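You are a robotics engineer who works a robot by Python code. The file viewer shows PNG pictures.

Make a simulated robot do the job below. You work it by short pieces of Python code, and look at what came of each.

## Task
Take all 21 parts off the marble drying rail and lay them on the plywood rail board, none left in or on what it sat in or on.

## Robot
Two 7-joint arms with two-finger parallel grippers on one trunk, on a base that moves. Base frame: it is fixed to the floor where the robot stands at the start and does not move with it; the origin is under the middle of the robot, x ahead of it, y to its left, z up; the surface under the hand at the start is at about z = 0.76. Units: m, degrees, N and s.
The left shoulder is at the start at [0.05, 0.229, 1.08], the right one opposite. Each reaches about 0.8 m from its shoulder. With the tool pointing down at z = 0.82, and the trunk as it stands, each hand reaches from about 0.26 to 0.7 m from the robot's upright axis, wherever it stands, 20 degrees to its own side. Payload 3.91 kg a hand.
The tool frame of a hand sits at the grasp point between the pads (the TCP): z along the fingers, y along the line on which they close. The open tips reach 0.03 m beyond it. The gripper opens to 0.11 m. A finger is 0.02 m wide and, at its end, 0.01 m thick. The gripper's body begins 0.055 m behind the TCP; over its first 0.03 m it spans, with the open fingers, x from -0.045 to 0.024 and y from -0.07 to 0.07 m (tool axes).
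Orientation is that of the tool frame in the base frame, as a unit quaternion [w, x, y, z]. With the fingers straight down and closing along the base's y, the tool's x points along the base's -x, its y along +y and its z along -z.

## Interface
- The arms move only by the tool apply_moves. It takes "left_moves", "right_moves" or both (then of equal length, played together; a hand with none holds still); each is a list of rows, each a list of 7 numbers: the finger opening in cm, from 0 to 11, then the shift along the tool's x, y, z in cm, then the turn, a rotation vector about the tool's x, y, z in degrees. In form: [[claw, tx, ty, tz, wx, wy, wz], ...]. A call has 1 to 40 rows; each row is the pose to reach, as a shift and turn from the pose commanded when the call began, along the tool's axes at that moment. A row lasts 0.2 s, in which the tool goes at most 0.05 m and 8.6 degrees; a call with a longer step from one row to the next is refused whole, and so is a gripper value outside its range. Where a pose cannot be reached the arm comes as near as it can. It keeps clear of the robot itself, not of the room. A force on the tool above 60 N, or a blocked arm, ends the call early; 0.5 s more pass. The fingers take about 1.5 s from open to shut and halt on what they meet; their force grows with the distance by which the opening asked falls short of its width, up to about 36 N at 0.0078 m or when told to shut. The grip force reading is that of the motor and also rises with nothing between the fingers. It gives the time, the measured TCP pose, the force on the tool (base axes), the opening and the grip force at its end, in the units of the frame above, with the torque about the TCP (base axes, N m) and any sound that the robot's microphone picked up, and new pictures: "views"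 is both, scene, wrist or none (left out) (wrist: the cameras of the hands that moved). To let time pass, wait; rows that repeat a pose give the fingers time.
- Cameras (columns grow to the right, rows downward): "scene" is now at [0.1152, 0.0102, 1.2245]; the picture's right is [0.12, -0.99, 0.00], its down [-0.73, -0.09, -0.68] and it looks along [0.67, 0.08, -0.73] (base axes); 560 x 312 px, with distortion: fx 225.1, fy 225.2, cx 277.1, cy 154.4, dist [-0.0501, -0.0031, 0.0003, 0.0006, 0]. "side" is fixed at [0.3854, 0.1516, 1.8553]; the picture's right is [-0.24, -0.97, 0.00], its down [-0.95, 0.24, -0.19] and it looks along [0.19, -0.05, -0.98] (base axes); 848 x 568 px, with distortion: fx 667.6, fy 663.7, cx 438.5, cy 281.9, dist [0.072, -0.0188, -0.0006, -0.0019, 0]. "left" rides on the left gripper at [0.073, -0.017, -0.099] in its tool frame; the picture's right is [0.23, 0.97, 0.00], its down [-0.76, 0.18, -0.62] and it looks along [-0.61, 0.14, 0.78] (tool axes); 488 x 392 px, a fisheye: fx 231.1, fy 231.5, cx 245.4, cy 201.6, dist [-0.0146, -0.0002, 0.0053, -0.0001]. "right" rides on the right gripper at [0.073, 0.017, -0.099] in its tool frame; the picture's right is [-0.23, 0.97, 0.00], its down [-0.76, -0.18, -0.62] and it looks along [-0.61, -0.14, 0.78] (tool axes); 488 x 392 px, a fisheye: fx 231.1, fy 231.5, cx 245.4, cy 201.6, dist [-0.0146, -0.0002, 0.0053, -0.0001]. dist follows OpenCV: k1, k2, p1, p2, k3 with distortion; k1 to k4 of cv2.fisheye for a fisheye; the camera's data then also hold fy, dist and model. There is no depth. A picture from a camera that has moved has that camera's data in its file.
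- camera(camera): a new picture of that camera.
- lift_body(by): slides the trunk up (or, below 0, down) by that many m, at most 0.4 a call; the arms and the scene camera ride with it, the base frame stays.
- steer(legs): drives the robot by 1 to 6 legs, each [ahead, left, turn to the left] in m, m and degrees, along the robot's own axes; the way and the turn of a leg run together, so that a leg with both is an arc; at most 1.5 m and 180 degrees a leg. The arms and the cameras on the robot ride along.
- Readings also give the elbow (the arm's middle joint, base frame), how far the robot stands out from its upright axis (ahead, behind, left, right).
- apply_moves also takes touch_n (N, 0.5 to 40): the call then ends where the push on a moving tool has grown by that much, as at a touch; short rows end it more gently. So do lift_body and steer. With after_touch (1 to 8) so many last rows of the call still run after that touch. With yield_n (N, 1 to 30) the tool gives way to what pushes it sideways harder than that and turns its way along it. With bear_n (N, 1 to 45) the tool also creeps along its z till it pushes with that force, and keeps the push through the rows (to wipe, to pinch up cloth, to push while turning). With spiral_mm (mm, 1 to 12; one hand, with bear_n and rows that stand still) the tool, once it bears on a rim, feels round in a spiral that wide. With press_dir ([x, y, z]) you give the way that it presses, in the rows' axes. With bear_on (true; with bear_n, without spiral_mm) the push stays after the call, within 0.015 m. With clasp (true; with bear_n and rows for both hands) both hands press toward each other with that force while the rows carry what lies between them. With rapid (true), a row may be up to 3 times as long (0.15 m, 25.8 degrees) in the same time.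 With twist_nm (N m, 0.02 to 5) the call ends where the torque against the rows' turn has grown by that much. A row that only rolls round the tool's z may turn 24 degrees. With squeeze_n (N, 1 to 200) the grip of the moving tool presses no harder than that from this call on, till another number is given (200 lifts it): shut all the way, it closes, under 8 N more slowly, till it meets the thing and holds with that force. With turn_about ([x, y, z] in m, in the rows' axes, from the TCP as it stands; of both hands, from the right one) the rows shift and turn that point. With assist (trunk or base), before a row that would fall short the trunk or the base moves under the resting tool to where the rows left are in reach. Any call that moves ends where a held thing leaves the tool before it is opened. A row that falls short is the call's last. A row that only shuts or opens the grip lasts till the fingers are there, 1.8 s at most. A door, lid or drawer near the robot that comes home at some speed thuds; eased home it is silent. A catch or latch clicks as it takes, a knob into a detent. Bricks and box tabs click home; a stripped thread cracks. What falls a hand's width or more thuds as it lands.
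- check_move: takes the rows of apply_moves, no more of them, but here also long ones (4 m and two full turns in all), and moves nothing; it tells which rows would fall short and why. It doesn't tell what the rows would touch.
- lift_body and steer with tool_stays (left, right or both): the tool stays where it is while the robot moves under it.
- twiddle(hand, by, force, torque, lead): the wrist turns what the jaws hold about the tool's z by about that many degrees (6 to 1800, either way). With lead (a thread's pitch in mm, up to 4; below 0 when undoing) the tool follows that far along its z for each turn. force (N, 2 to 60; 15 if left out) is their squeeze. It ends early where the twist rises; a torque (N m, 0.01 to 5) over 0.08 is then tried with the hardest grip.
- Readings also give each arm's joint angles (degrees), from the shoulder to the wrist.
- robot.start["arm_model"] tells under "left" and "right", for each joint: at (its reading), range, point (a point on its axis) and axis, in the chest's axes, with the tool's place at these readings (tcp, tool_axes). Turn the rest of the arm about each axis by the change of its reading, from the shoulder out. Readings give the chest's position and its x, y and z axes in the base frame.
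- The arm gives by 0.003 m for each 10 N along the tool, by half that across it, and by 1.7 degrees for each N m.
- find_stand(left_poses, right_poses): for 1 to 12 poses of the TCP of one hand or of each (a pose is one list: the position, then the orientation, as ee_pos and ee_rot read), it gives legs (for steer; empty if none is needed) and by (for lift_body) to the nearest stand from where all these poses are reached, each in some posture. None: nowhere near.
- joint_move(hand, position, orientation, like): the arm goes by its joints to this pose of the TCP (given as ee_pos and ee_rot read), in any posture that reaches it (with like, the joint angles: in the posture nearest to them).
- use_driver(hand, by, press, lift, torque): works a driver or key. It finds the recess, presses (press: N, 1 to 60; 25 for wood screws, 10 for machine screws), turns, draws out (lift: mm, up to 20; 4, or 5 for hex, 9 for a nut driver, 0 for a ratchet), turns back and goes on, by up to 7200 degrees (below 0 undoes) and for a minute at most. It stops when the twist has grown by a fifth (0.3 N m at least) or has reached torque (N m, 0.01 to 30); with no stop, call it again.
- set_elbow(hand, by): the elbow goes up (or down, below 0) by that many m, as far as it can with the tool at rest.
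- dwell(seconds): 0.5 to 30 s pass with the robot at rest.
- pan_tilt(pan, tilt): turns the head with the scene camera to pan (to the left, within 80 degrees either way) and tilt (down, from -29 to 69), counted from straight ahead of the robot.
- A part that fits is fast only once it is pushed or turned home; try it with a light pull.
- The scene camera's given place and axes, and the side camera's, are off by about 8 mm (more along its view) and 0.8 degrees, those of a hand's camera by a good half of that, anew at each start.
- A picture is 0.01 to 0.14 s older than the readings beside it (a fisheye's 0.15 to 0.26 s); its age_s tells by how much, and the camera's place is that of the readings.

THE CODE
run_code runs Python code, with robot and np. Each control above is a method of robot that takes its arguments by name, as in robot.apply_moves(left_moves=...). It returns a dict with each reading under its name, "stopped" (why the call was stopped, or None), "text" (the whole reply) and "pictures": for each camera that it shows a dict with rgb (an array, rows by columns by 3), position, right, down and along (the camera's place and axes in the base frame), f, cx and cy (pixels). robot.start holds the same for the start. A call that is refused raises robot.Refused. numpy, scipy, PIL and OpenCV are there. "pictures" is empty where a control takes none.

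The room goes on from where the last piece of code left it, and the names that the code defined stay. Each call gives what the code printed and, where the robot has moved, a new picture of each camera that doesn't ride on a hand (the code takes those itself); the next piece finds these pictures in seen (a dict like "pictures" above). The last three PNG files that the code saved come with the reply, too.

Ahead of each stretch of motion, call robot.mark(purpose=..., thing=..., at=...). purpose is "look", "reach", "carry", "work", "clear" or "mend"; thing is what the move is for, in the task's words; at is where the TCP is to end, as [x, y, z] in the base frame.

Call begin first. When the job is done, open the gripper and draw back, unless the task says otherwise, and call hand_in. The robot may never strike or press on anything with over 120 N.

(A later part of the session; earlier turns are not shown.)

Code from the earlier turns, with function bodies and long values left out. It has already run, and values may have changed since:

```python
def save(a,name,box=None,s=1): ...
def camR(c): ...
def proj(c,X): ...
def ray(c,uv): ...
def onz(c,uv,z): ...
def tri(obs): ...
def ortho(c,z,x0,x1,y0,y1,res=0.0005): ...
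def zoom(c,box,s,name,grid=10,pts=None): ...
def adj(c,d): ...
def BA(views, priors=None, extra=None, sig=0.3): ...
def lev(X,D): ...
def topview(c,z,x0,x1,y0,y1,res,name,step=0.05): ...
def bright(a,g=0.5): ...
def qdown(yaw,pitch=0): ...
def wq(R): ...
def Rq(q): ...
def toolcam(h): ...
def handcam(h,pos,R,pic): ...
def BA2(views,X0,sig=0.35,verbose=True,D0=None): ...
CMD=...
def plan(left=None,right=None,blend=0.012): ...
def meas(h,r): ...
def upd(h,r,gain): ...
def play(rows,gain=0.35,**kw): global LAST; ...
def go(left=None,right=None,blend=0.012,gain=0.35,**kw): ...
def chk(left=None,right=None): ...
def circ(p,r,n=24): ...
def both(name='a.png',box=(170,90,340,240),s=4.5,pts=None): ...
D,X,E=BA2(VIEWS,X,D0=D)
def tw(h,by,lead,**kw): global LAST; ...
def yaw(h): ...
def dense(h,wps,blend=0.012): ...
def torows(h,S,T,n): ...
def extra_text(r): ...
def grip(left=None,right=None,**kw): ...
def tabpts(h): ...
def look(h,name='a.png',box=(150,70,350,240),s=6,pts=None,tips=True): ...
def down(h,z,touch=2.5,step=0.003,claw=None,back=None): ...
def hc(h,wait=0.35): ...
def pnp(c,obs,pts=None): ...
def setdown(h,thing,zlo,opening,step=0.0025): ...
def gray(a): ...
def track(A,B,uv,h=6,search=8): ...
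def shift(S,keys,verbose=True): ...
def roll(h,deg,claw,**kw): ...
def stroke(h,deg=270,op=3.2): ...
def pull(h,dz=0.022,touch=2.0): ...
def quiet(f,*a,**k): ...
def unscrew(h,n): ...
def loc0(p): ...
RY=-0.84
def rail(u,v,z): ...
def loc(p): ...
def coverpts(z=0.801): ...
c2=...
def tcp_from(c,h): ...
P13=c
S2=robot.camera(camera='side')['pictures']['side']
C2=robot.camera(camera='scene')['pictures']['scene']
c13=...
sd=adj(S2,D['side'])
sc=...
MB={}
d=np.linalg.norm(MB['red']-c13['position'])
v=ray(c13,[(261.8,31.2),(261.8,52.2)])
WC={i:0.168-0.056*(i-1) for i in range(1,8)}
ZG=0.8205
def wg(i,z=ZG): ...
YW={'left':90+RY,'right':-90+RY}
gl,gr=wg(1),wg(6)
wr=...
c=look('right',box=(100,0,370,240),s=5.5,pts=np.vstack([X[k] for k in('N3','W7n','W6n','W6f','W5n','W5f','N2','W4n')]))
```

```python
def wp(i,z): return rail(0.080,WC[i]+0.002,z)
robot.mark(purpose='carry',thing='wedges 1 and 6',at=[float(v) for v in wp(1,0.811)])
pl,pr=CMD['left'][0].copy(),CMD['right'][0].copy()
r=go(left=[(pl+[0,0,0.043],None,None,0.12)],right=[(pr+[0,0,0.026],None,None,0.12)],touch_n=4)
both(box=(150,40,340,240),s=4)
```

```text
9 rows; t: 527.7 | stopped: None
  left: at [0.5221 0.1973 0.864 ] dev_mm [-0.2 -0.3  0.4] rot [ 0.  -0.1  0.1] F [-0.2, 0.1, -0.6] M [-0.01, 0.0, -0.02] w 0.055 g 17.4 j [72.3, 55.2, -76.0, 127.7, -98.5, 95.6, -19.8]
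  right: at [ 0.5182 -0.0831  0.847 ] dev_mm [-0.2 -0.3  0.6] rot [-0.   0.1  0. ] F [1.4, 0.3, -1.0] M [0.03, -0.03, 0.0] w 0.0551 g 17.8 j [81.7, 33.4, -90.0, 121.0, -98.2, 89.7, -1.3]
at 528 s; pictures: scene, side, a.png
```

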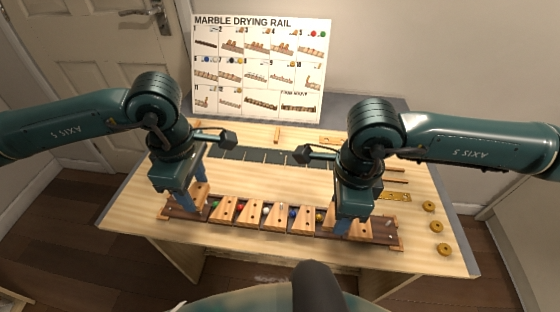

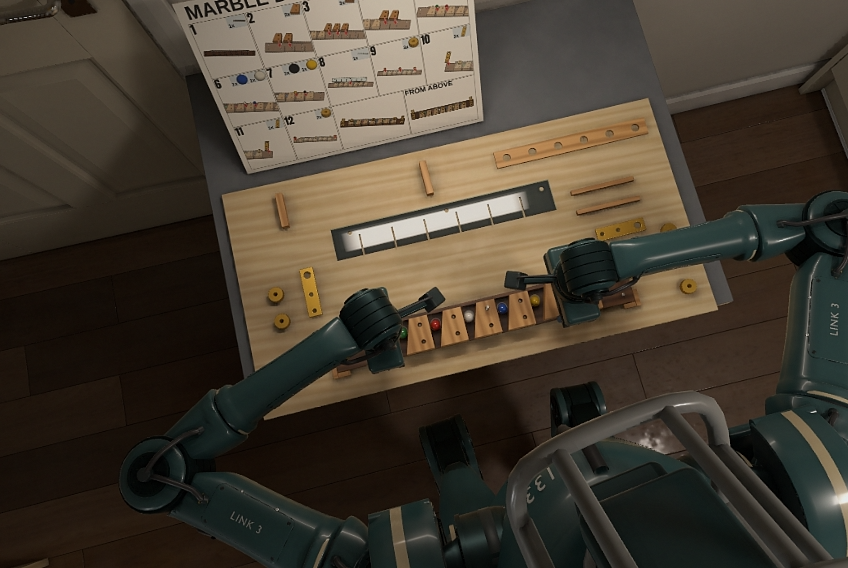

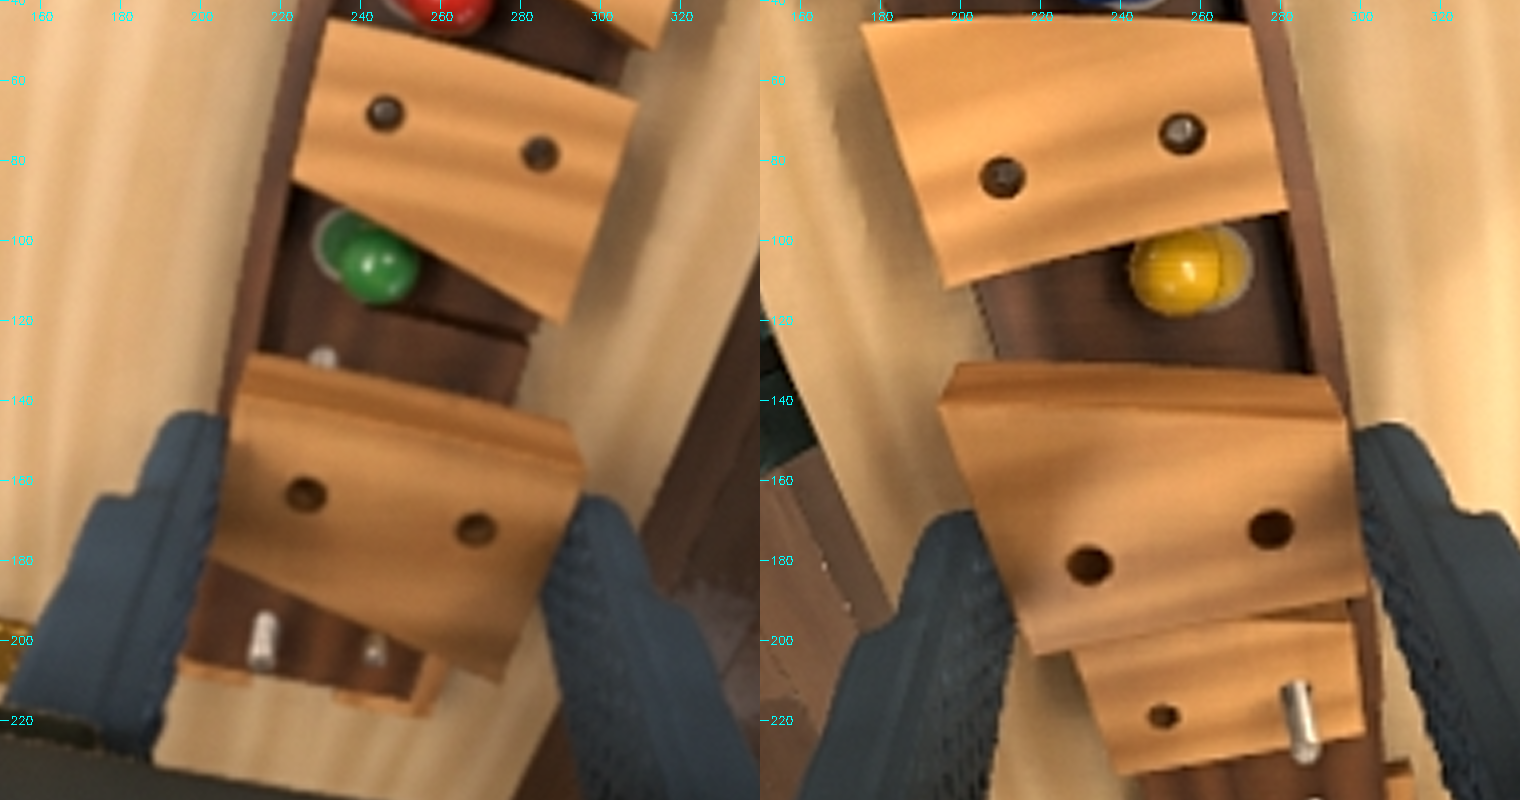

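```python
def downs(hs,dz=0.009,step=0.002,touch=2.5):
    n=int(np.ceil(dz/step))
    return play({h:[[CMD[h][2]]+[float(x) for x in CMD[h][1].inv().apply([0,0,-dz*(i+1)/n])*100]+[0,0,0] for i in range(n)] for h in hs},touch_n=touch)
def wedges_place(job):
    W={}
    for h,i in job.items():
        p=CMD[h][0].copy();q=wp(i,p[2]-0.003)
        W[h]=[(p*0.6+q*0.4+[0,0,0.004],None,None,0.8),(wp(i,0.84),None,None,0.8),(wp(i,0.816),None,None,0.5)]
    r=go(**W);assert not r['stopped'] and all(r[h+'_gripper_width']>0.05 for h in job)
    r=downs(list(job),dz=0.010);assert r['stopped'] and 'force' in r['stopped']
    robot.mark(purpose='clear',thing='wedge '+' and '.join(map(str,job.values())),at=[float(v) for v in CMD[list(job)[0]][0]+[0,0,0.03]])
    return grip(**{h:6.8 for h in job})
def wedge_path(h,i):
    p=CMD[h][0].copy()
    return [(p+[0,0,0.03],None,None,0.6),(p*0.6+wg(i,p[2])*0.4+[0,0,0.048],None,None),(wg(i,0.856),qdown(YW[h]),None),(wg(i),None,None,0.35)]
def wedges_take(job,other=None):
    nm='wedge '+' and '.join(map(str,job.values()));i0=list(job.values())[0]
    robot.mark(purpose='reach',thing=nm,at=[float(v) for v in wg(i0)])
    r=go(**{h:wedge_path(h,i) for h,i in job.items()},**(other or {}));assert not r['stopped']
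    r=grip(**{h:0 for h in job},squeeze_n=18)
    for h in job: assert 0.052<r[h+'_gripper_width']<0.058 and np.linalg.norm(r[h+'_contact_force'])<3.5,'side force'
    robot.mark(purpose='carry',thing=nm,at=[float(v) for v in wp(i0,0.811)])
    r=go(**{h:[(CMD[h][0]+[0,0,0.043 if i in(1,4,7) else 0.026],None,None,0.12)] for h,i in job.items()},touch_n=4);assert not r['stopped']
    return r
wedges_place({'left':1,'right':6})
wedges_take({'left':2,'right':7})
both(box=(150,40,340,240),s=4)
```

```text
6 rows; t: 529.4 | stopped: None
  left: at [0.6168 0.1958 0.815 ] dev_mm [ 0.  -0.4 -1. ] rot [0.  0.  0.1] F [-0.9, 0.5, -1.2] M [0.02, -0.01, -0.01] w 0.055 g 18.0 j [70.1, 45.7, -78.3, 104.6, -104.2, 90.8, -33.3]
  right: at [ 0.6132 -0.0833  0.8165] dev_mm [0.6 0.5 0.5] rot [-0.  -0.4  0. ] F [-0.8, 0.4, 0.9] M [-0.02, 0.01, 0.01] w 0.0551 g 17.8 j [79.7, 28.8, -90.6, 99.6, -100.1, 85.9, -17.9]
5 rows; t: 530.9 | stopped in row 5 (left hand): the force on the tool changed by as much as was asked; the commanded pose now lies on the row's line, as far along as the tool got | stopped: stopped in row 5 (left hand): the force on the tool changed by as much as was asked; the commanded pose now lies on the row's line, as far along as the tool got
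  left: at [0.6157 0.195  0.811 ] dev_mm [-1.  -1.1  5.3] rot [0. 0. 0.] F [0.3, -0.3, 0.7] M [0.01, -0.01, -0.05] w 0.055 g 17.4 j [69.6, 45.7, -78.5, 104.5, -104.6, 90.3, -33.4]
  right: at [ 0.6132 -0.0841  0.8102] dev_mm [ 0.4 -0.5  4. ] rot [ 0.  -0.3 -0. ] F [0.7, 0.1, -0.8] M [0.01, 0.0, 0.0] w 0.0551 g 17.0 j [79.2, 28.7, -90.9, 99.3, -100.6, 85.4, -18.0]
1 rows; t: 531.5 | stopped: None
  left: at [0.6157 0.1951 0.8109] dev_mm [-0.   0.1 -0. ] rot [0. 0. 0.] F [-0.2, 0.2, -0.1] M [0.0, -0.02, 0.03] w 0.0683 g 0.0 j [69.6, 45.7, -78.5, 104.5, -104.6, 90.3, -33.4]
  right: at [ 0.6133 -0.0841  0.8102] dev_mm [ 0. -0.  0.] rot [-0.  0. -0.] F [0.8, 0.5, -0.2] M [0.02, -0.02, 0.01] w 0.0684 g 0.1 j [79.2, 28.8, -90.9, 99.3, -100.6, 85.4, -18.0]
8 rows; t: 533.4 | stopped: None
  left: at [0.5219 0.1428 0.8191] dev_mm [ 0.1  1.2 -1.4] rot [ 0.1  0.1 -0.3] F [1.2, -0.2, -0.2] M [0.0, 0.05, 0.02] w 0.0683 g 0.0 j [67.6, 44.0, -79.8, 123.8, -106.3, 94.2, -13.4]
  right: at [ 0.5179 -0.1378  0.8213] dev_mm [0.1 0.6 0.8] rot [-0.1  0.1  0. ] F [0.2, 0.6, 0.2] M [-0.01, 0.0, 0.01] w 0.0684 g 0.0 j [77.6, 44.3, -90.9, 124.7, -102.7, 87.2, -8.3]
1 rows; t: 534.6 | stopped: None
  left: at [0.5219 0.1429 0.8191] dev_mm [ 0.   0.9 -0.9] rot [ 0.1  0.1 -0.2] F [0.3, 0.2, 0.0] M [0.03, 0.01, -0.01] w 0.0552 g 16.2 j [67.6, 44.1, -79.8, 123.8, -106.3, 94.2, -13.4]
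  right: at [ 0.5179 -0.1377  0.8213] dev_mm [0.  0.4 0.5] rot [-0.  0.  0.] F [-0.6, 0.2, -0.3] M [-0.02, 0.04, 0.03] w 0.055 g 17.6 j [77.6, 44.3, -90.9, 124.7, -102.7, 87.2, -8.2]
9 rows; t: 536.8 | stopped: None
  left: at [0.5236 0.1428 0.8462] dev_mm [1.7 0.5 0.4] rot [-0.   0.  -0.1] F [-0.2, 0.3, -1.0] M [-0.04, 0.01, 0.01] w 0.0552 g 16.2 j [70.3, 44.0, -77.4, 124.8, -102.3, 96.9, -12.7]
  right: at [ 0.5172 -0.1379  0.8639] dev_mm [-0.7  0.1 -0. ] rot [-0. -0.  0.] F [0.3, 0.0, 0.1] M [0.01, -0.02, 0.03] w 0.055 g 17.7 j [81.9, 44.6, -86.8, 126.2, -96.1, 91.4, -7.6]
at 537 s; pictures: scene, side, a.png
```

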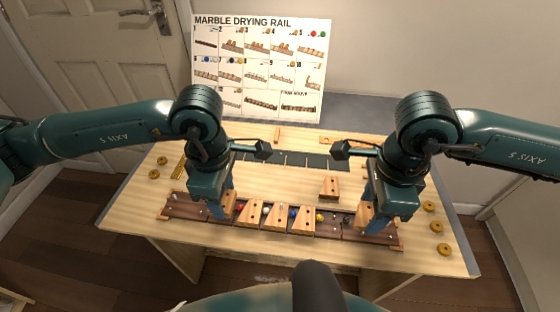

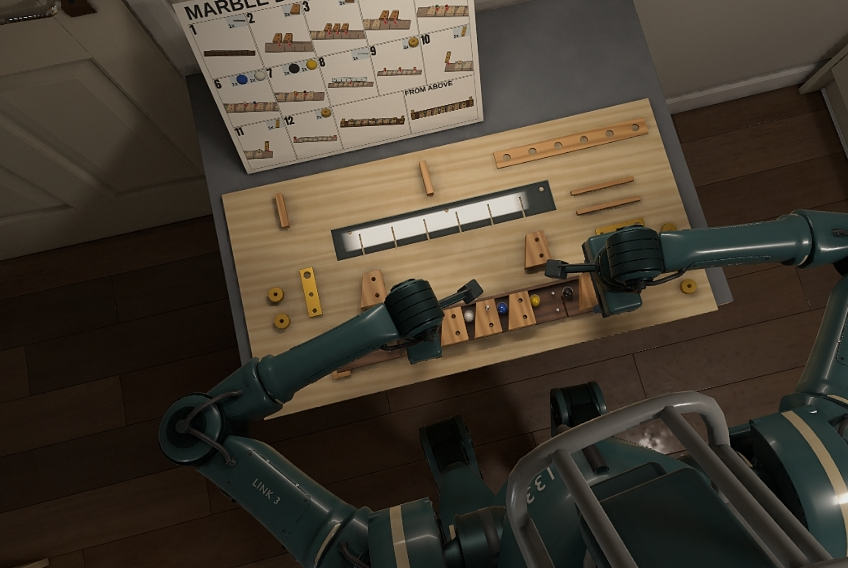

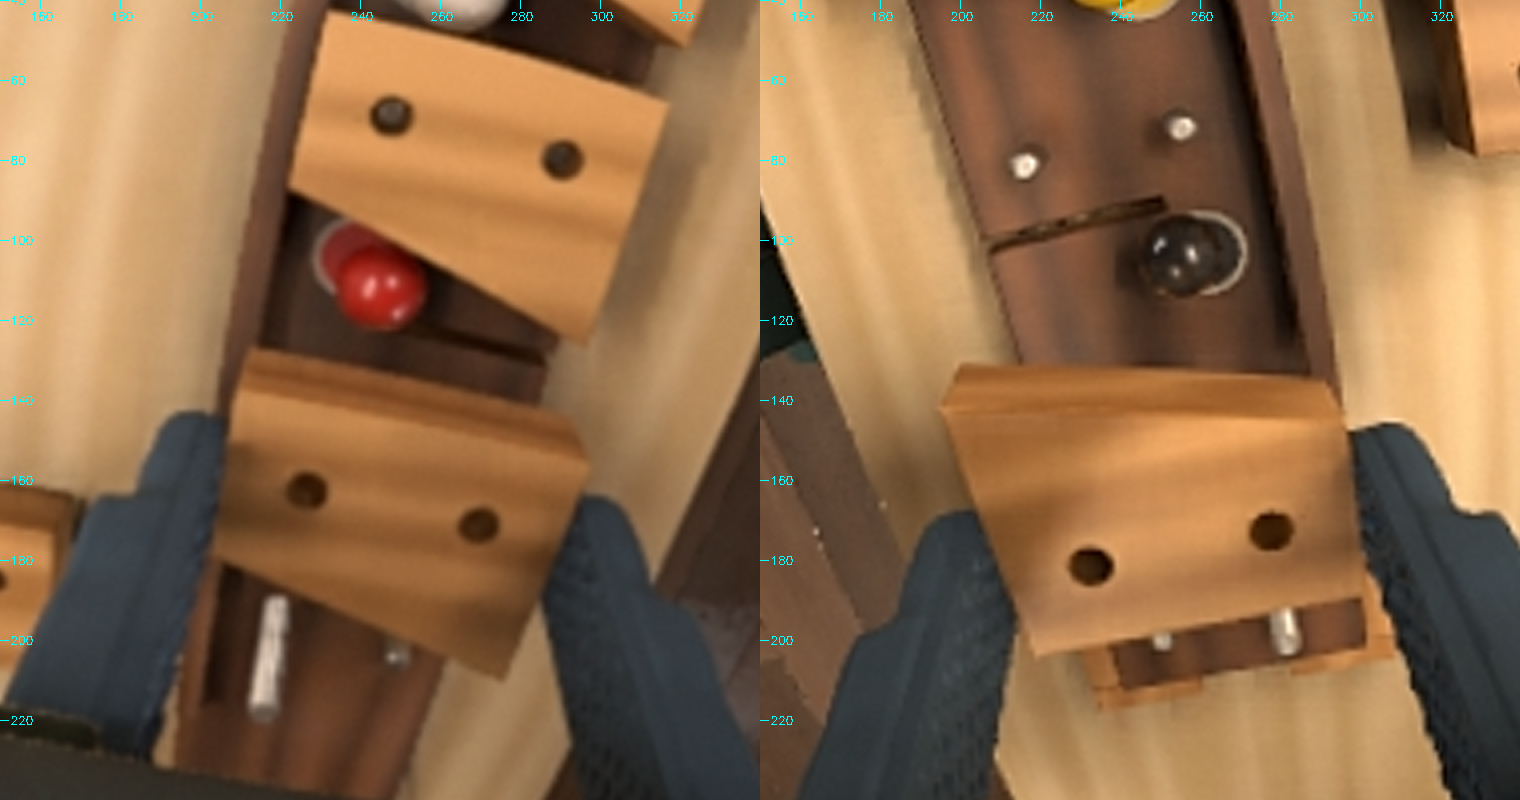

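```python
wedges_place({'left':2,'right':7})
p=CMD['right'][0].copy()
wedges_take({'left':3},other={'right':[(p+[0,0,0.032],None,None,0.6),([0.575,-0.18,0.868],qdown(-65),None),([0.54,-0.225,0.875],qdown(-30),None)]})
wedges_place({'left':3})
wedges_take({'left':4})
look('left',box=(150,20,340,240),s=4)
```

```text
6 rows; t: 538.5 | stopped: None
  left: at [0.617  0.1398 0.8168] dev_mm [ 1.2 -0.4  0.8] rot [ 0.1  0.  -0.1] F [-1.0, -0.1, 0.2] M [0.03, 0.01, 0.03] w 0.0552 g 16.9 j [70.6, 36.8, -78.5, 102.4, -105.1, 93.0, -27.5]
  right: at [ 0.6106 -0.1406  0.8157] dev_mm [-1.2 -0.8 -0.3] rot [ 0.1 -0.   0. ] F [0.0, 0.5, -0.4] M [-0.01, 0.0, -0.03] w 0.055 g 17.4 j [79.3, 38.3, -90.0, 103.9, -99.8, 85.6, -23.1]
5 rows; t: 539.8 | stopped in row 4 (right hand): the force on the tool changed by as much as was asked; the commanded pose now lies on the row's line, as far along as the tool got | stopped: stopped in row 4 (right hand): the force on the tool changed by as much as was asked; the commanded pose now lies on the row's line, as far along as the tool got
  left: at [0.617  0.1399 0.8114] dev_mm [ 0.7 -0.1  5.1] rot [-0.  0. -0.] F [0.6, 0.5, -0.9] M [-0.01, 0.01, -0.01] w 0.0552 g 16.7 j [70.1, 36.8, -78.8, 102.3, -105.6, 92.5, -27.6]
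  right: at [ 0.6115 -0.1395  0.8107] dev_mm [0.2 0.5 4.8] rot [-0.  0.  0.] F [0.4, -0.9, 0.0] M [0.0, 0.04, 0.01] w 0.055 g 17.6 j [78.8, 38.2, -90.2, 103.7, -100.2, 85.2, -23.2]
1 rows; t: 540.4 | stopped: None
  left: at [0.6171 0.14   0.8116] dev_mm [0.1 0.  0.2] rot [-0. -0.  0.] F [-1.1, 0.4, -0.2] M [0.0, -0.04, -0.04] w 0.0679 g 0.1 j [70.2, 36.8, -78.8, 102.3, -105.6, 92.5, -27.6]
  right: at [ 0.6115 -0.1395  0.8107] dev_mm [-0.1 -0.  -0.1] rot [ 0.   0.  -0.1] F [0.7, -0.1, -0.3] M [0.0, -0.01, 0.01] w 0.0683 g 0.0 j [78.8, 38.2, -90.2, 103.7, -100.2, 85.2, -23.2]
11 rows; t: 543.0 | stopped: None
  left: at [0.5197 0.0852 0.82  ] dev_mm [-1.4 -0.4 -0.5] rot [0.1 0.  0.2] F [-0.2, 0.1, -0.1] M [-0.05, -0.02, -0.01] w 0.0679 g 0.1 j [68.3, 32.8, -80.9, 120.0, -107.2, 96.6, -5.9]
  right: at [ 0.5401 -0.2253  0.8758] dev_mm [ 0.1 -0.3  0.8] rot [0.3 0.1 0.1] F [-0.3, -0.2, -0.2] M [0.03, 0.03, 0.01] w 0.0683 g 0.0 j [83.8, 60.2, -85.7, 124.2, -92.9, 90.6, -86.1]
1 rows; t: 544.0 | stopped: None
  left: at [0.52   0.0851 0.8201] dev_mm [-0.6 -0.3 -0.3] rot [ 0.1 -0.   0.2] F [1.0, -0.2, 0.9] M [0.01, 0.01, 0.02] w 0.055 g 17.5 j [68.4, 32.8, -80.9, 120.0, -107.3, 96.5, -5.9]
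6 rows; t: 545.7 | stopped: None
  left: at [0.5203 0.0855 0.8472] dev_mm [-0.1  0.1  0.9] rot [ 0.1 -0.   0.1] F [-0.2, -0.7, 0.3] M [0.02, -0.02, 0.01] w 0.055 g 16.9 j [70.9, 32.6, -78.4, 121.0, -103.4, 99.1, -4.9]
6 rows; t: 547.3 | stopped: None
  left: at [0.6151 0.0836 0.8155] dev_mm [ 0.  -0.6 -0.5] rot [ 0.  -0.1  0.1] F [0.0, -0.6, 0.5] M [-0.01, 0.01, 0.02] w 0.055 g 17.1 j [71.3, 27.8, -79.6, 98.9, -106.3, 93.9, -21.6]
5 rows; t: 548.9 | stopped in row 5 (left hand): the force on the tool changed by as much as was asked; the commanded pose now lies on the row's line, as far along as the tool got | stopped: stopped in row 5 (left hand): the force on the tool changed by as much as was asked; the commanded pose now lies on the row's line, as far along as the tool got
  left: at [0.6152 0.0834 0.8097] dev_mm [ 0.2 -0.6  3.9] rot [ 0. -0.  0.] F [-0.5, -1.0, -0.8] M [0.02, 0.01, -0.01] w 0.055 g 17.4 j [70.7, 27.7, -80.0, 98.5, -106.8, 93.3, -21.8]
1 rows; t: 549.4 | stopped: None
  left: at [0.6152 0.0835 0.8096] dev_mm [-0.   0.1 -0.1] rot [-0.  0.  0.] F [0.0, -0.2, 0.1] M [-0.01, 0.0, 0.0] w 0.068 g 0.0 j [70.7, 27.7, -80.0, 98.5, -106.8, 93.3, -21.8]
8 rows; t: 551.5 | stopped: None
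  left: at [0.5206 0.0299 0.8199] dev_mm [ 0.4  0.3 -0.6] rot [-0.1  0.2 -0.2] F [0.7, -0.4, 0.3] M [0.0, 0.02, 0.03] w 0.068 g 0.0 j [69.5, 22.3, -82.2, 113.7, -107.4, 97.2, -2.1]
1 rows; t: 552.4 | stopped: None
  left: at [0.5206 0.0299 0.8197] dev_mm [ 0.2  0.2 -0.6] rot [-0.1  0.1 -0.1] F [-0.6, 0.2, -0.1] M [-0.02, -0.05, -0.01] w 0.0553 g 16.6 j [69.4, 22.3, -82.2, 113.7, -107.4, 97.2, -2.1]
9 rows; t: 554.7 | stopped: None
  left: at [0.5204 0.0308 0.8642] dev_mm [-0.1  1.   1.1] rot [-0.   0.1 -0.1] F [-0.4, 1.5, 0.8] M [0.02, -0.01, 0.02] w 0.0551 g 16.7 j [76.6, 22.2, -81.1, 115.2, -99.5, 98.5, 0.2]
at 555 s; pictures: scene, side, a.png
```

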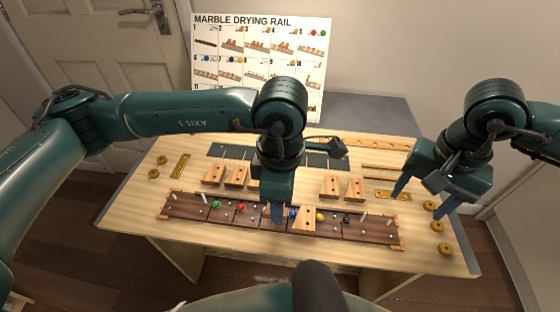

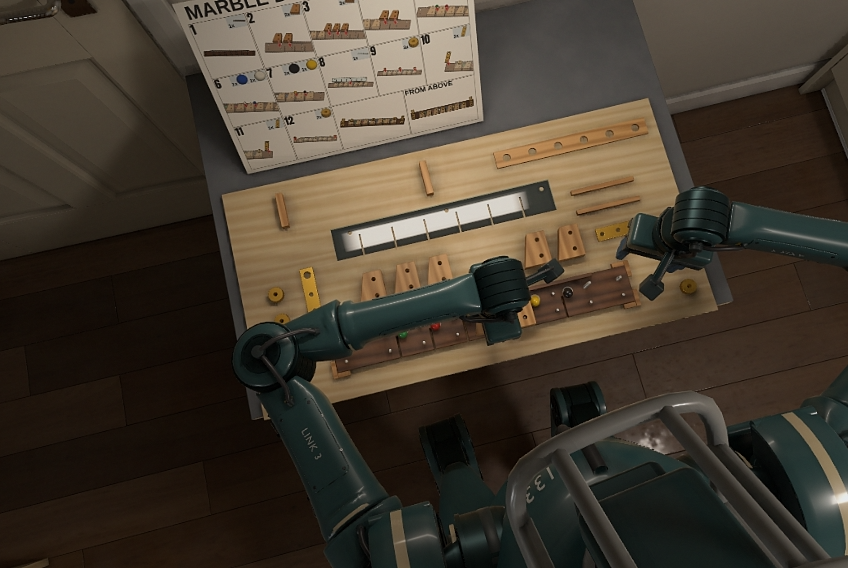

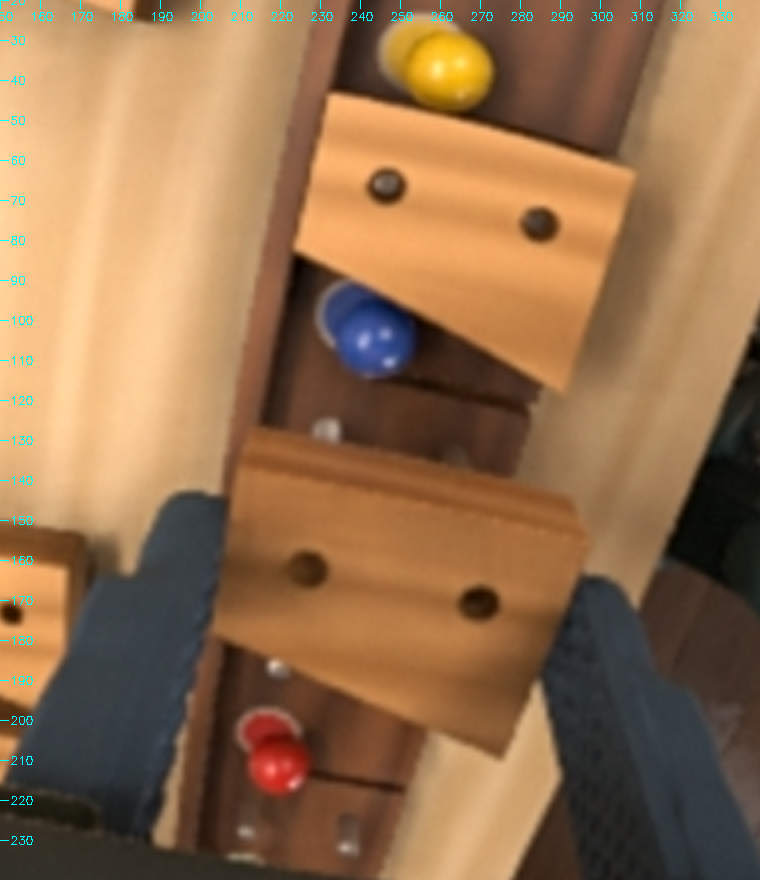

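```python
wedges_place({'left':4})
wedges_take({'left':5})
wedges_place({'left':5})
robot.mark(purpose='clear',thing='wedge 5',at=[0.54,0.39,0.92])
p=CMD['left'][0].copy()
r=go(left=[(p+[0,0,0.035],None,None,0.6),([0.595,0.08,0.89],qdown(80),None),([0.54,0.39,0.92],qdown(40),None)])
S3=robot.camera(camera='side')['pictures']['side'];zoom(S3,(320,230,660,390),4.6,'b.png')
C3=robot.camera(camera='scene')['pictures']['scene'];zoom(C3,(190,160,400,250),7,'c.png')
c=look('right',box=(150,0,470,270),s=4.5);P15=c
```

```text
6 rows; t: 556.3 | stopped: None
  left: at [0.6138 0.0286 0.8162] dev_mm [-0.4  0.4  0.2] rot [-0.   0.  -0.1] F [0.2, 0.1, -0.7] M [-0.03, -0.01, -0.01] w 0.0551 g 16.3 j [74.7, 18.8, -83.8, 93.2, -104.2, 91.9, -17.8]
5 rows; t: 557.9 | stopped in row 5 (left hand): the force on the tool changed by as much as was asked; the commanded pose now lies on the row's line, as far along as the tool got | stopped: stopped in row 5 (left hand): the force on the tool changed by as much as was asked; the commanded pose now lies on the row's line, as far along as the tool got
  left: at [0.6142 0.0283 0.8106] dev_mm [ 0.1 -0.   4.5] rot [-0.   0.  -0.1] F [-0.6, 0.0, 0.8] M [0.02, 0.01, 0.01] w 0.0551 g 15.8 j [74.2, 18.8, -84.2, 93.1, -104.7, 91.3, -17.8]
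1 rows; t: 558.5 | stopped: None
  left: at [0.6142 0.0284 0.8105] dev_mm [-0.   0.1 -0.1] rot [0. 0. 0.] F [0.4, -0.5, -0.1] M [0.0, -0.01, -0.01] w 0.0681 g 0.0 j [74.2, 18.8, -84.2, 93.1, -104.7, 91.3, -17.8]
8 rows; t: 560.5 | stopped: None
  left: at [ 0.5198 -0.0261  0.8192] dev_mm [ 0.3  0.3 -1.3] rot [-0.1 -0.   0.3] F [0.0, 0.4, 0.5] M [0.01, 0.03, -0.03] w 0.0681 g 0.1 j [73.4, 12.0, -86.4, 106.1, -105.6, 94.4, 2.3]
1 rows; t: 561.6 | stopped: None
  left: at [ 0.5198 -0.026   0.8191] dev_mm [ 0.3  0.3 -1. ] rot [-0.1 -0.   0.2] F [0.4, 0.3, 0.5] M [-0.02, -0.02, -0.02] w 0.055 g 16.9 j [73.4, 12.0, -86.4, 106.1, -105.6, 94.4, 2.4]
6 rows; t: 563.2 | stopped: None
  left: at [ 0.5189 -0.0258  0.8459] dev_mm [-0.8  0.4  0.2] rot [-0.1 -0.1  0.1] F [-0.6, -0.2, -0.8] M [-0.01, 0.03, 0.02] w 0.055 g 17.1 j [75.7, 11.9, -84.0, 107.2, -102.7, 96.7, 3.2]
6 rows; t: 564.9 | stopped: None
  left: at [ 0.6139 -0.0288  0.8154] dev_mm [ 0.5 -1.  -0.6] rot [-0.1  0.   0.2] F [-0.1, -0.4, -0.9] M [-0.01, 0.01, -0.03] w 0.055 g 17.1 j [75.7, 9.0, -85.2, 85.6, -104.3, 91.3, -14.8]
5 rows; t: 566.5 | stopped in row 5 (left hand): the force on the tool changed by as much as was asked; the commanded pose now lies on the row's line, as far along as the tool got | stopped: stopped in row 5 (left hand): the force on the tool changed by as much as was asked; the commanded pose now lies on the row's line, as far along as the tool got
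  left: at [ 0.6124 -0.0278  0.8097] dev_mm [-1.1  0.3  3.9] rot [-0.   0.   0.1] F [-0.8, 0.5, -0.8] M [0.0, 0.02, 0.0] w 0.055 g 16.8 j [75.2, 9.0, -85.6, 85.4, -104.7, 90.7, -15.0]
1 rows; t: 567.3 | stopped: None
  left: at [ 0.6124 -0.0277  0.8096] dev_mm [-0.   0.1 -0.1] rot [0. 0. 0.] F [-0.1, 0.5, -0.2] M [0.0, 0.0, 0.02] w 0.068 g 0.1 j [75.2, 9.0, -85.6, 85.3, -104.7, 90.7, -15.0]
14 rows; t: 570.6 | stopped: None
  left: at [0.5412 0.3907 0.919 ] dev_mm [ 1.2  0.7 -1. ] rot [-0.2 -0.3 -0.2] F [-0.6, 0.3, 0.4] M [-0.01, 0.0, 0.01] w 0.068 g 0.0 j [77.6, 82.6, -70.6, 115.3, -88.3, 96.7, -107.8]
at 571 s; pictures: scene, side, b.png, c.png, a.png
```

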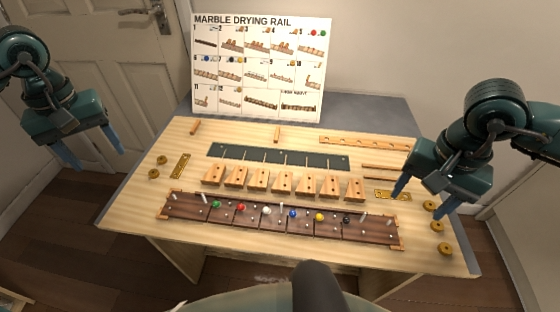

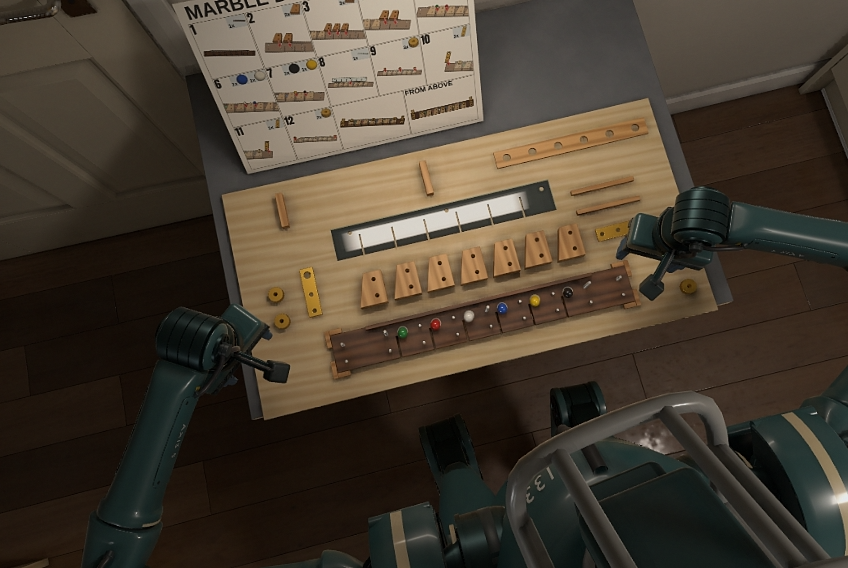

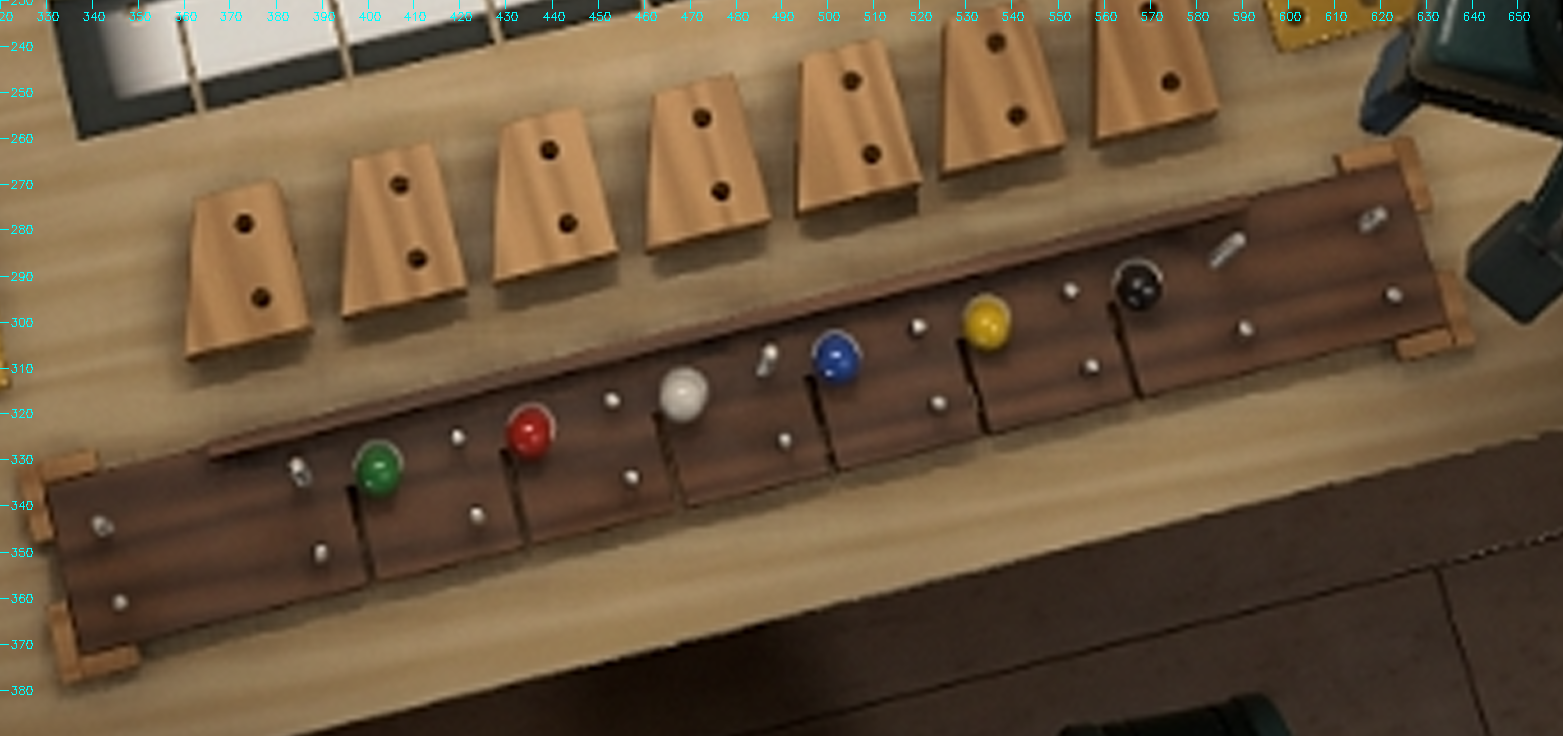

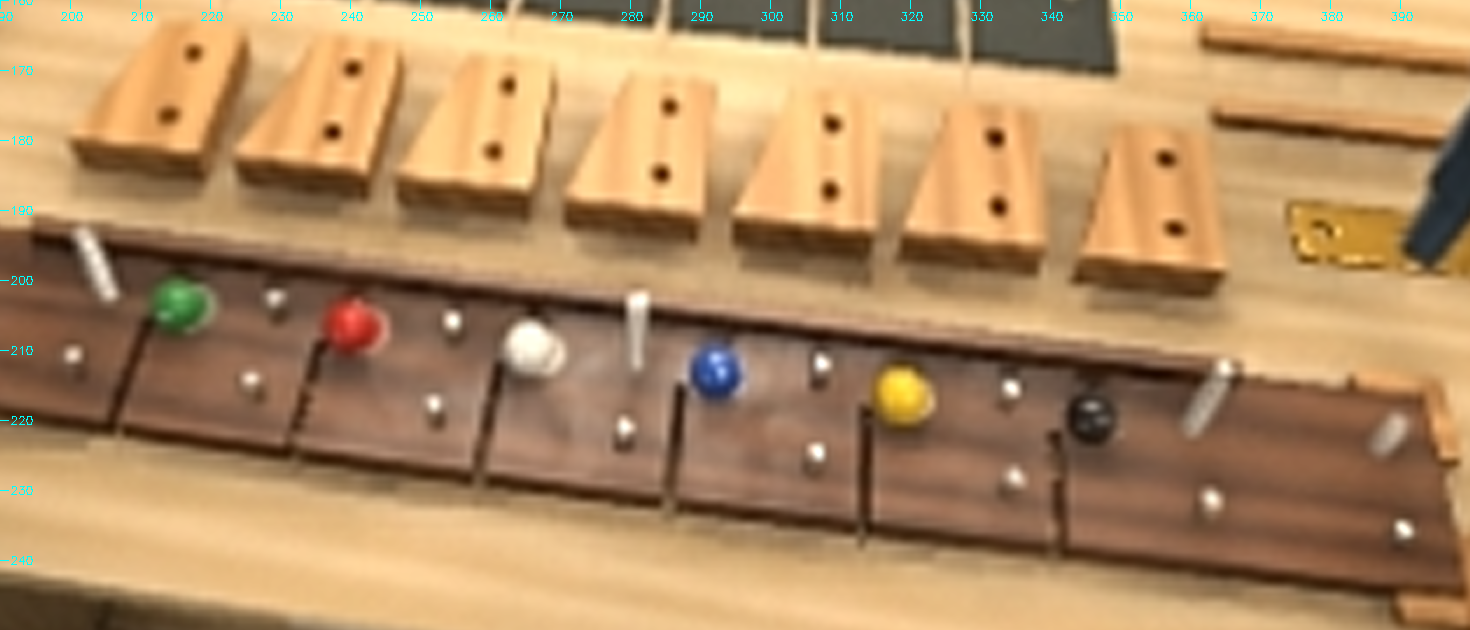

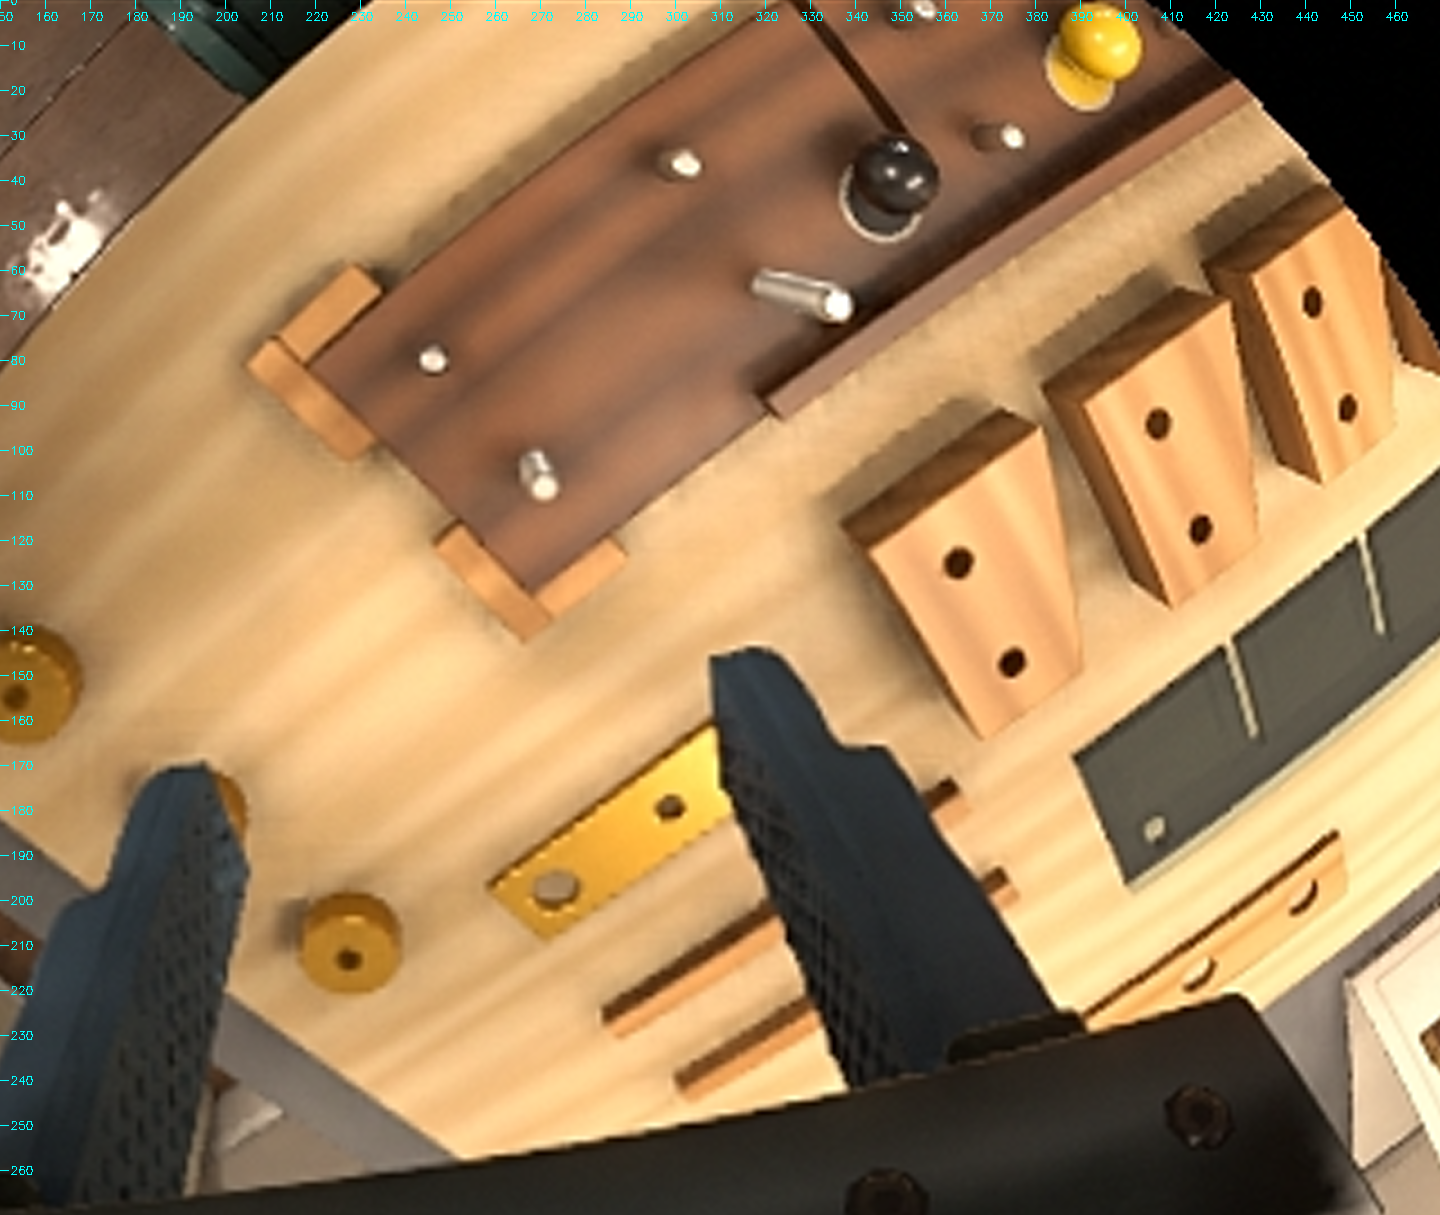

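```python
tc=adj(toolcam('right'),D['right'])
for uv in[(307.8,146),(322,145.5),(329,152),(337,165.5),(347,166),(364,193),(383,224)]:
    v=ray(tc,uv)[0];t=(0.0097-tc['position'][0])/v[0];q=tc['position']+t*v;print(uv,'thick',round((q[1]-0.0342)*1000,1),'above tip',round((0.03-q[2])*1000,1))
sd=adj(S3,D['side']);sc3=dict(sc);sc3['rgb']=C3['rgb']
SU={'green':(402.4,332.7),'red':(434.9,324.6),'white':(468.4,316.4),'blue':(501.9,308.5),'yellow':(535,300.7),'black':(568,292.7)}
SC={'green':(215.2,203.7),'red':(240.2,206.6),'white':(265.7,209.6),'blue':(292.2,212.9),'yellow':(318.7,216.4),'black':(345.9,219.7)}
c15=pnp(P15,{'N3':(336.4,67.6),'N4':(271,108),'pR':(246.2,80)})
for k in SU:
    o=[(sd,SU[k]),(sc3,SC[k])]+([(c15,(349.4,39.4))] if k=='black' else [(c15,(394.7,9.7))] if k=='yellow' else [])
    p,e=tri(o);q=onz(sd,SU[k],0.786)[0];print(k,loc(p),loc(q),e);MB[k]=q
print('pin',loc(tri([(sd,(552.9,293.1)),(c15,(375.2,30.4))])[0]))
print('lip',loc(tri([(sd,(591.5,274.2)),(c15,(323.2,92.5))])[0]))
th,T=shift(S3,['M1','M2','M3','M4','M5','M6','rLn','rLf','rMn','rMf','cFL','sNl','sFl'],False)
print([X[k] for k in('M1','M6')])
```

```text
(307.8, 146) thick 0.8 above tip 0.6
(322, 145.5) thick 8.9 above tip 3.1
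(329, 152) thick 10.3 above tip 12.3
(337, 165.5) thick 9.8 above tip 27.4
(347, 166) thick 14.5 above tip 29.4
(364, 193) thick 13.9 above tip 52.0
(383, 224) thick 13.9 above tip 71.0
pnp shift mm [-0.5 -0.3  0.2] rot [-0.08  0.1  -0.29] res 0.45
green [ -5.3 141.9 786.6] [ -5.2 141.9 786. ] [array([-0. ,  0.1]), array([ 0., -0.])]
red [ -4.4  87.3 785.6] [ -4.8  87.7 786. ] [array([ 0.2, -0.2]), array([-0.2,  0.1])]
white [ -4.6  31.5 787.1] [ -4.6  31.5 786. ] [array([ 0.1, -0.1]), array([-0.1,  0. ])]
blue [ -4.9 -24.8 787.4] [ -4.8 -24.8 786. ] [array([ 0.1, -0.1]), array([-0.1,  0. ])]
yellow [ -5.1 -80.5 786.2] [ -5.1 -80.6 786. ] [array([-0.,  0.]), array([0., 0.]), array([0.1, 0.1])]
black [  -4.9 -136.6  785.8] [  -4.9 -136.5  786. ] [array([-0.,  0.]), array([-0. , -0.1]), array([-0.3, -0.1])]
pin [   0.  -111.9  788.6]
lip [  16.7 -182.5  787.8]
n 13 turn -0.15742428210491835 shift [0.2967 4.4315] res 0.6387507512898988
[array([ 0.785 , -0.0786,  0.7725]), array([ 0.7815, -0.3078,  0.7725])]
at 571 s; pictures: none, as the robot has not moved
```

```python
def clear(m,yw,off,a=11.5):
    u,v=loc(m)[:2];t=np.radians(yw);d=np.array([-np.sin(t),np.cos(t)]);e=np.array([np.cos(t),np.sin(t)]);o=np.array([u,v])+e*off
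    best=[]
    for i in range(1,8):
        for pu in(0,-28):
            q=np.array([pu,WC[i]*1000])-o;al,ac=abs(q@d),abs(q@e);th=14.3 if(pu==0 and i in(1,4,7)) else 10.3
            best.append(np.hypot(max(al-a-th,a-al,0),max(ac-10,0))-2.5)
    lip=14-max((o+d*s*(a+10.3)+e*k*10)[0] for s in(-1,1) for k in(-1,1))
    return min(best),lip
for k,m in MB.items():
    res=sorted([(min(clear(m,y,o)),y,o) for y in range(0,40,2) for o in(-3,-2,-1,0)],reverse=True)
    print(k,[(round(c,1),y,o) for c,y,o in res[:3]],np.round(clear(m,22,-3),1))
def mg(k,z,yw=22,off=-0.003):
    t=np.radians(yw+RY);return np.array([MB[k][0]+off*np.cos(t),MB[k][1]+off*np.sin(t),z])
chk(right=[(mg('black',0.86),qdown(21),2.3),([0.785,-0.079,0.85],None,None),([0.785,-0.079,0.80],None,None),([0.782,-0.308,0.80],None,None)]);chk(right=[(mg('green',0.86),qdown(21),2.3),(mg('green',0.81),None,None)])
```

```text
green [(np.float64(4.5), 22, -3), (np.float64(4.3), 20, -3), (np.float64(3.9), 24, -3)] [5.1 4.5]
red [(np.float64(4.1), 22, -3), (np.float64(3.5), 24, -3), (np.float64(3.3), 20, -3)] [4.1 4.1]
white [(np.float64(2.9), 20, -3), (np.float64(2.6), 22, -2), (np.float64(2.6), 22, -3)] [2.6 3.9]
blue [(np.float64(4.1), 22, -3), (np.float64(3.5), 24, -3), (np.float64(3.5), 20, -3)] [4.2 4.1]
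yellow [(np.float64(4.4), 22, -3), (np.float64(3.8), 24, -3), (np.float64(3.7), 20, -3)] [4.4 4.4]
black [(np.float64(3.0), 20, -3), (np.float64(2.7), 22, -3), (np.float64(2.7), 22, -2)] [2.7 4.2]
22 right hand would fall short: row 19, 20, 21, 22 (row 19: joint 7 at its end (1 is at the shoulder); short by 0.031 m and 0.0 degrees; another posture of the arm reaches the last pose; with assist the robot looks for a place from which the rows are in reach)
13 every row is in reach
at 571 s; pictures: scene, side
```

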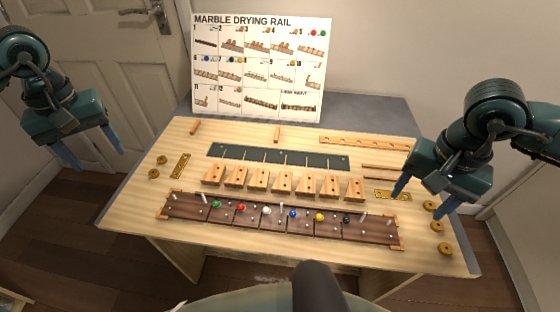

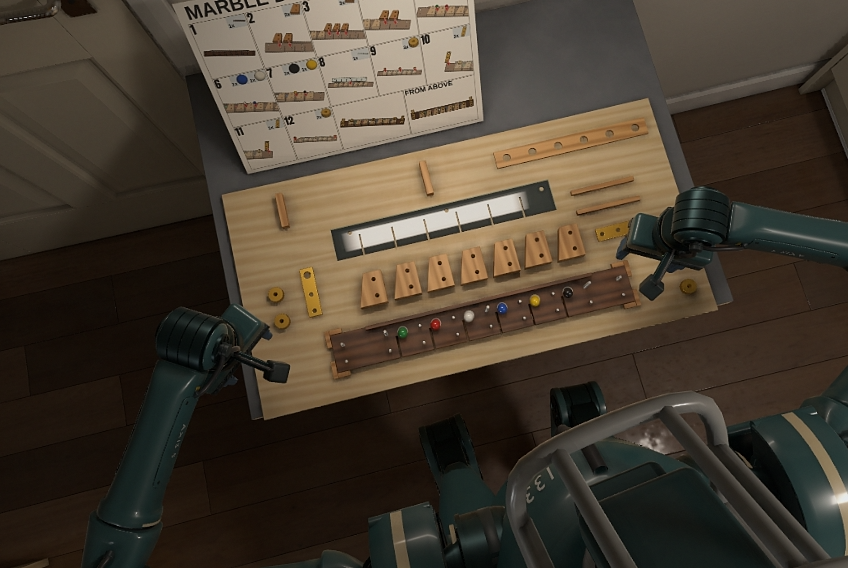

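```python
YM=21
def mg(k,z): 
    t=np.radians(YM+RY);return np.array([MB[k][0]-0.003*np.cos(t),MB[k][1]-0.003*np.sin(t),z])
robot.mark(purpose='reach',thing='black marble',at=[float(v) for v in mg('black',0.812)])
r=go(right=[(mg('black',0.866),qdown(YM+RY),2.3),(mg('black',0.85),None,None,0.2)])
def sph(c,p,r=0.008,n=12):
    v=p-c['position'];v/=np.linalg.norm(v);a=np.cross(v,[0,0,1.]);a/=np.linalg.norm(a);b=np.cross(v,a);t=np.linspace(0,2*np.pi,n,endpoint=False)
    return p+r*(np.outer(np.cos(t),a)+np.outer(np.sin(t),b))
def pins(): return np.array([rail(u,WC[i],0.8128 if(u==0 and i in(1,4,7)) else 0.7885) for i in range(1,8) for u in(0,-0.028)])
def mlook(k,name='a.png'):
    c=adj(hc('right'),D['right']);p,R,w=CMD['right']
    foot=[p+R.apply([sx*0.01,sy*y,p[2]-0.782]) for sx in(-1,1) for sy in(-1,1) for y in(0.0115,0.0218)]
    zoom(c,(180,90,330,220),8,name,pts=proj(c,np.vstack([sph(c,MB[k]),pins(),foot])));return c
c=mlook('black')
```

```text
11 rows; t: 573.2 | stopped: None
  right: at [ 0.5255 -0.11    0.8507] dev_mm [1.  0.1 0.7] rot [ 0.1  0.2 -0.2] F [-0.3, -0.2, -0.3] M [-0.01, 0.03, 0.01] w 0.023 g 0.2 j [81.4, 38.6, -88.4, 122.3, -97.4, 90.3, -116.4]
at 573 s; pictures: scene, side, a.png
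```

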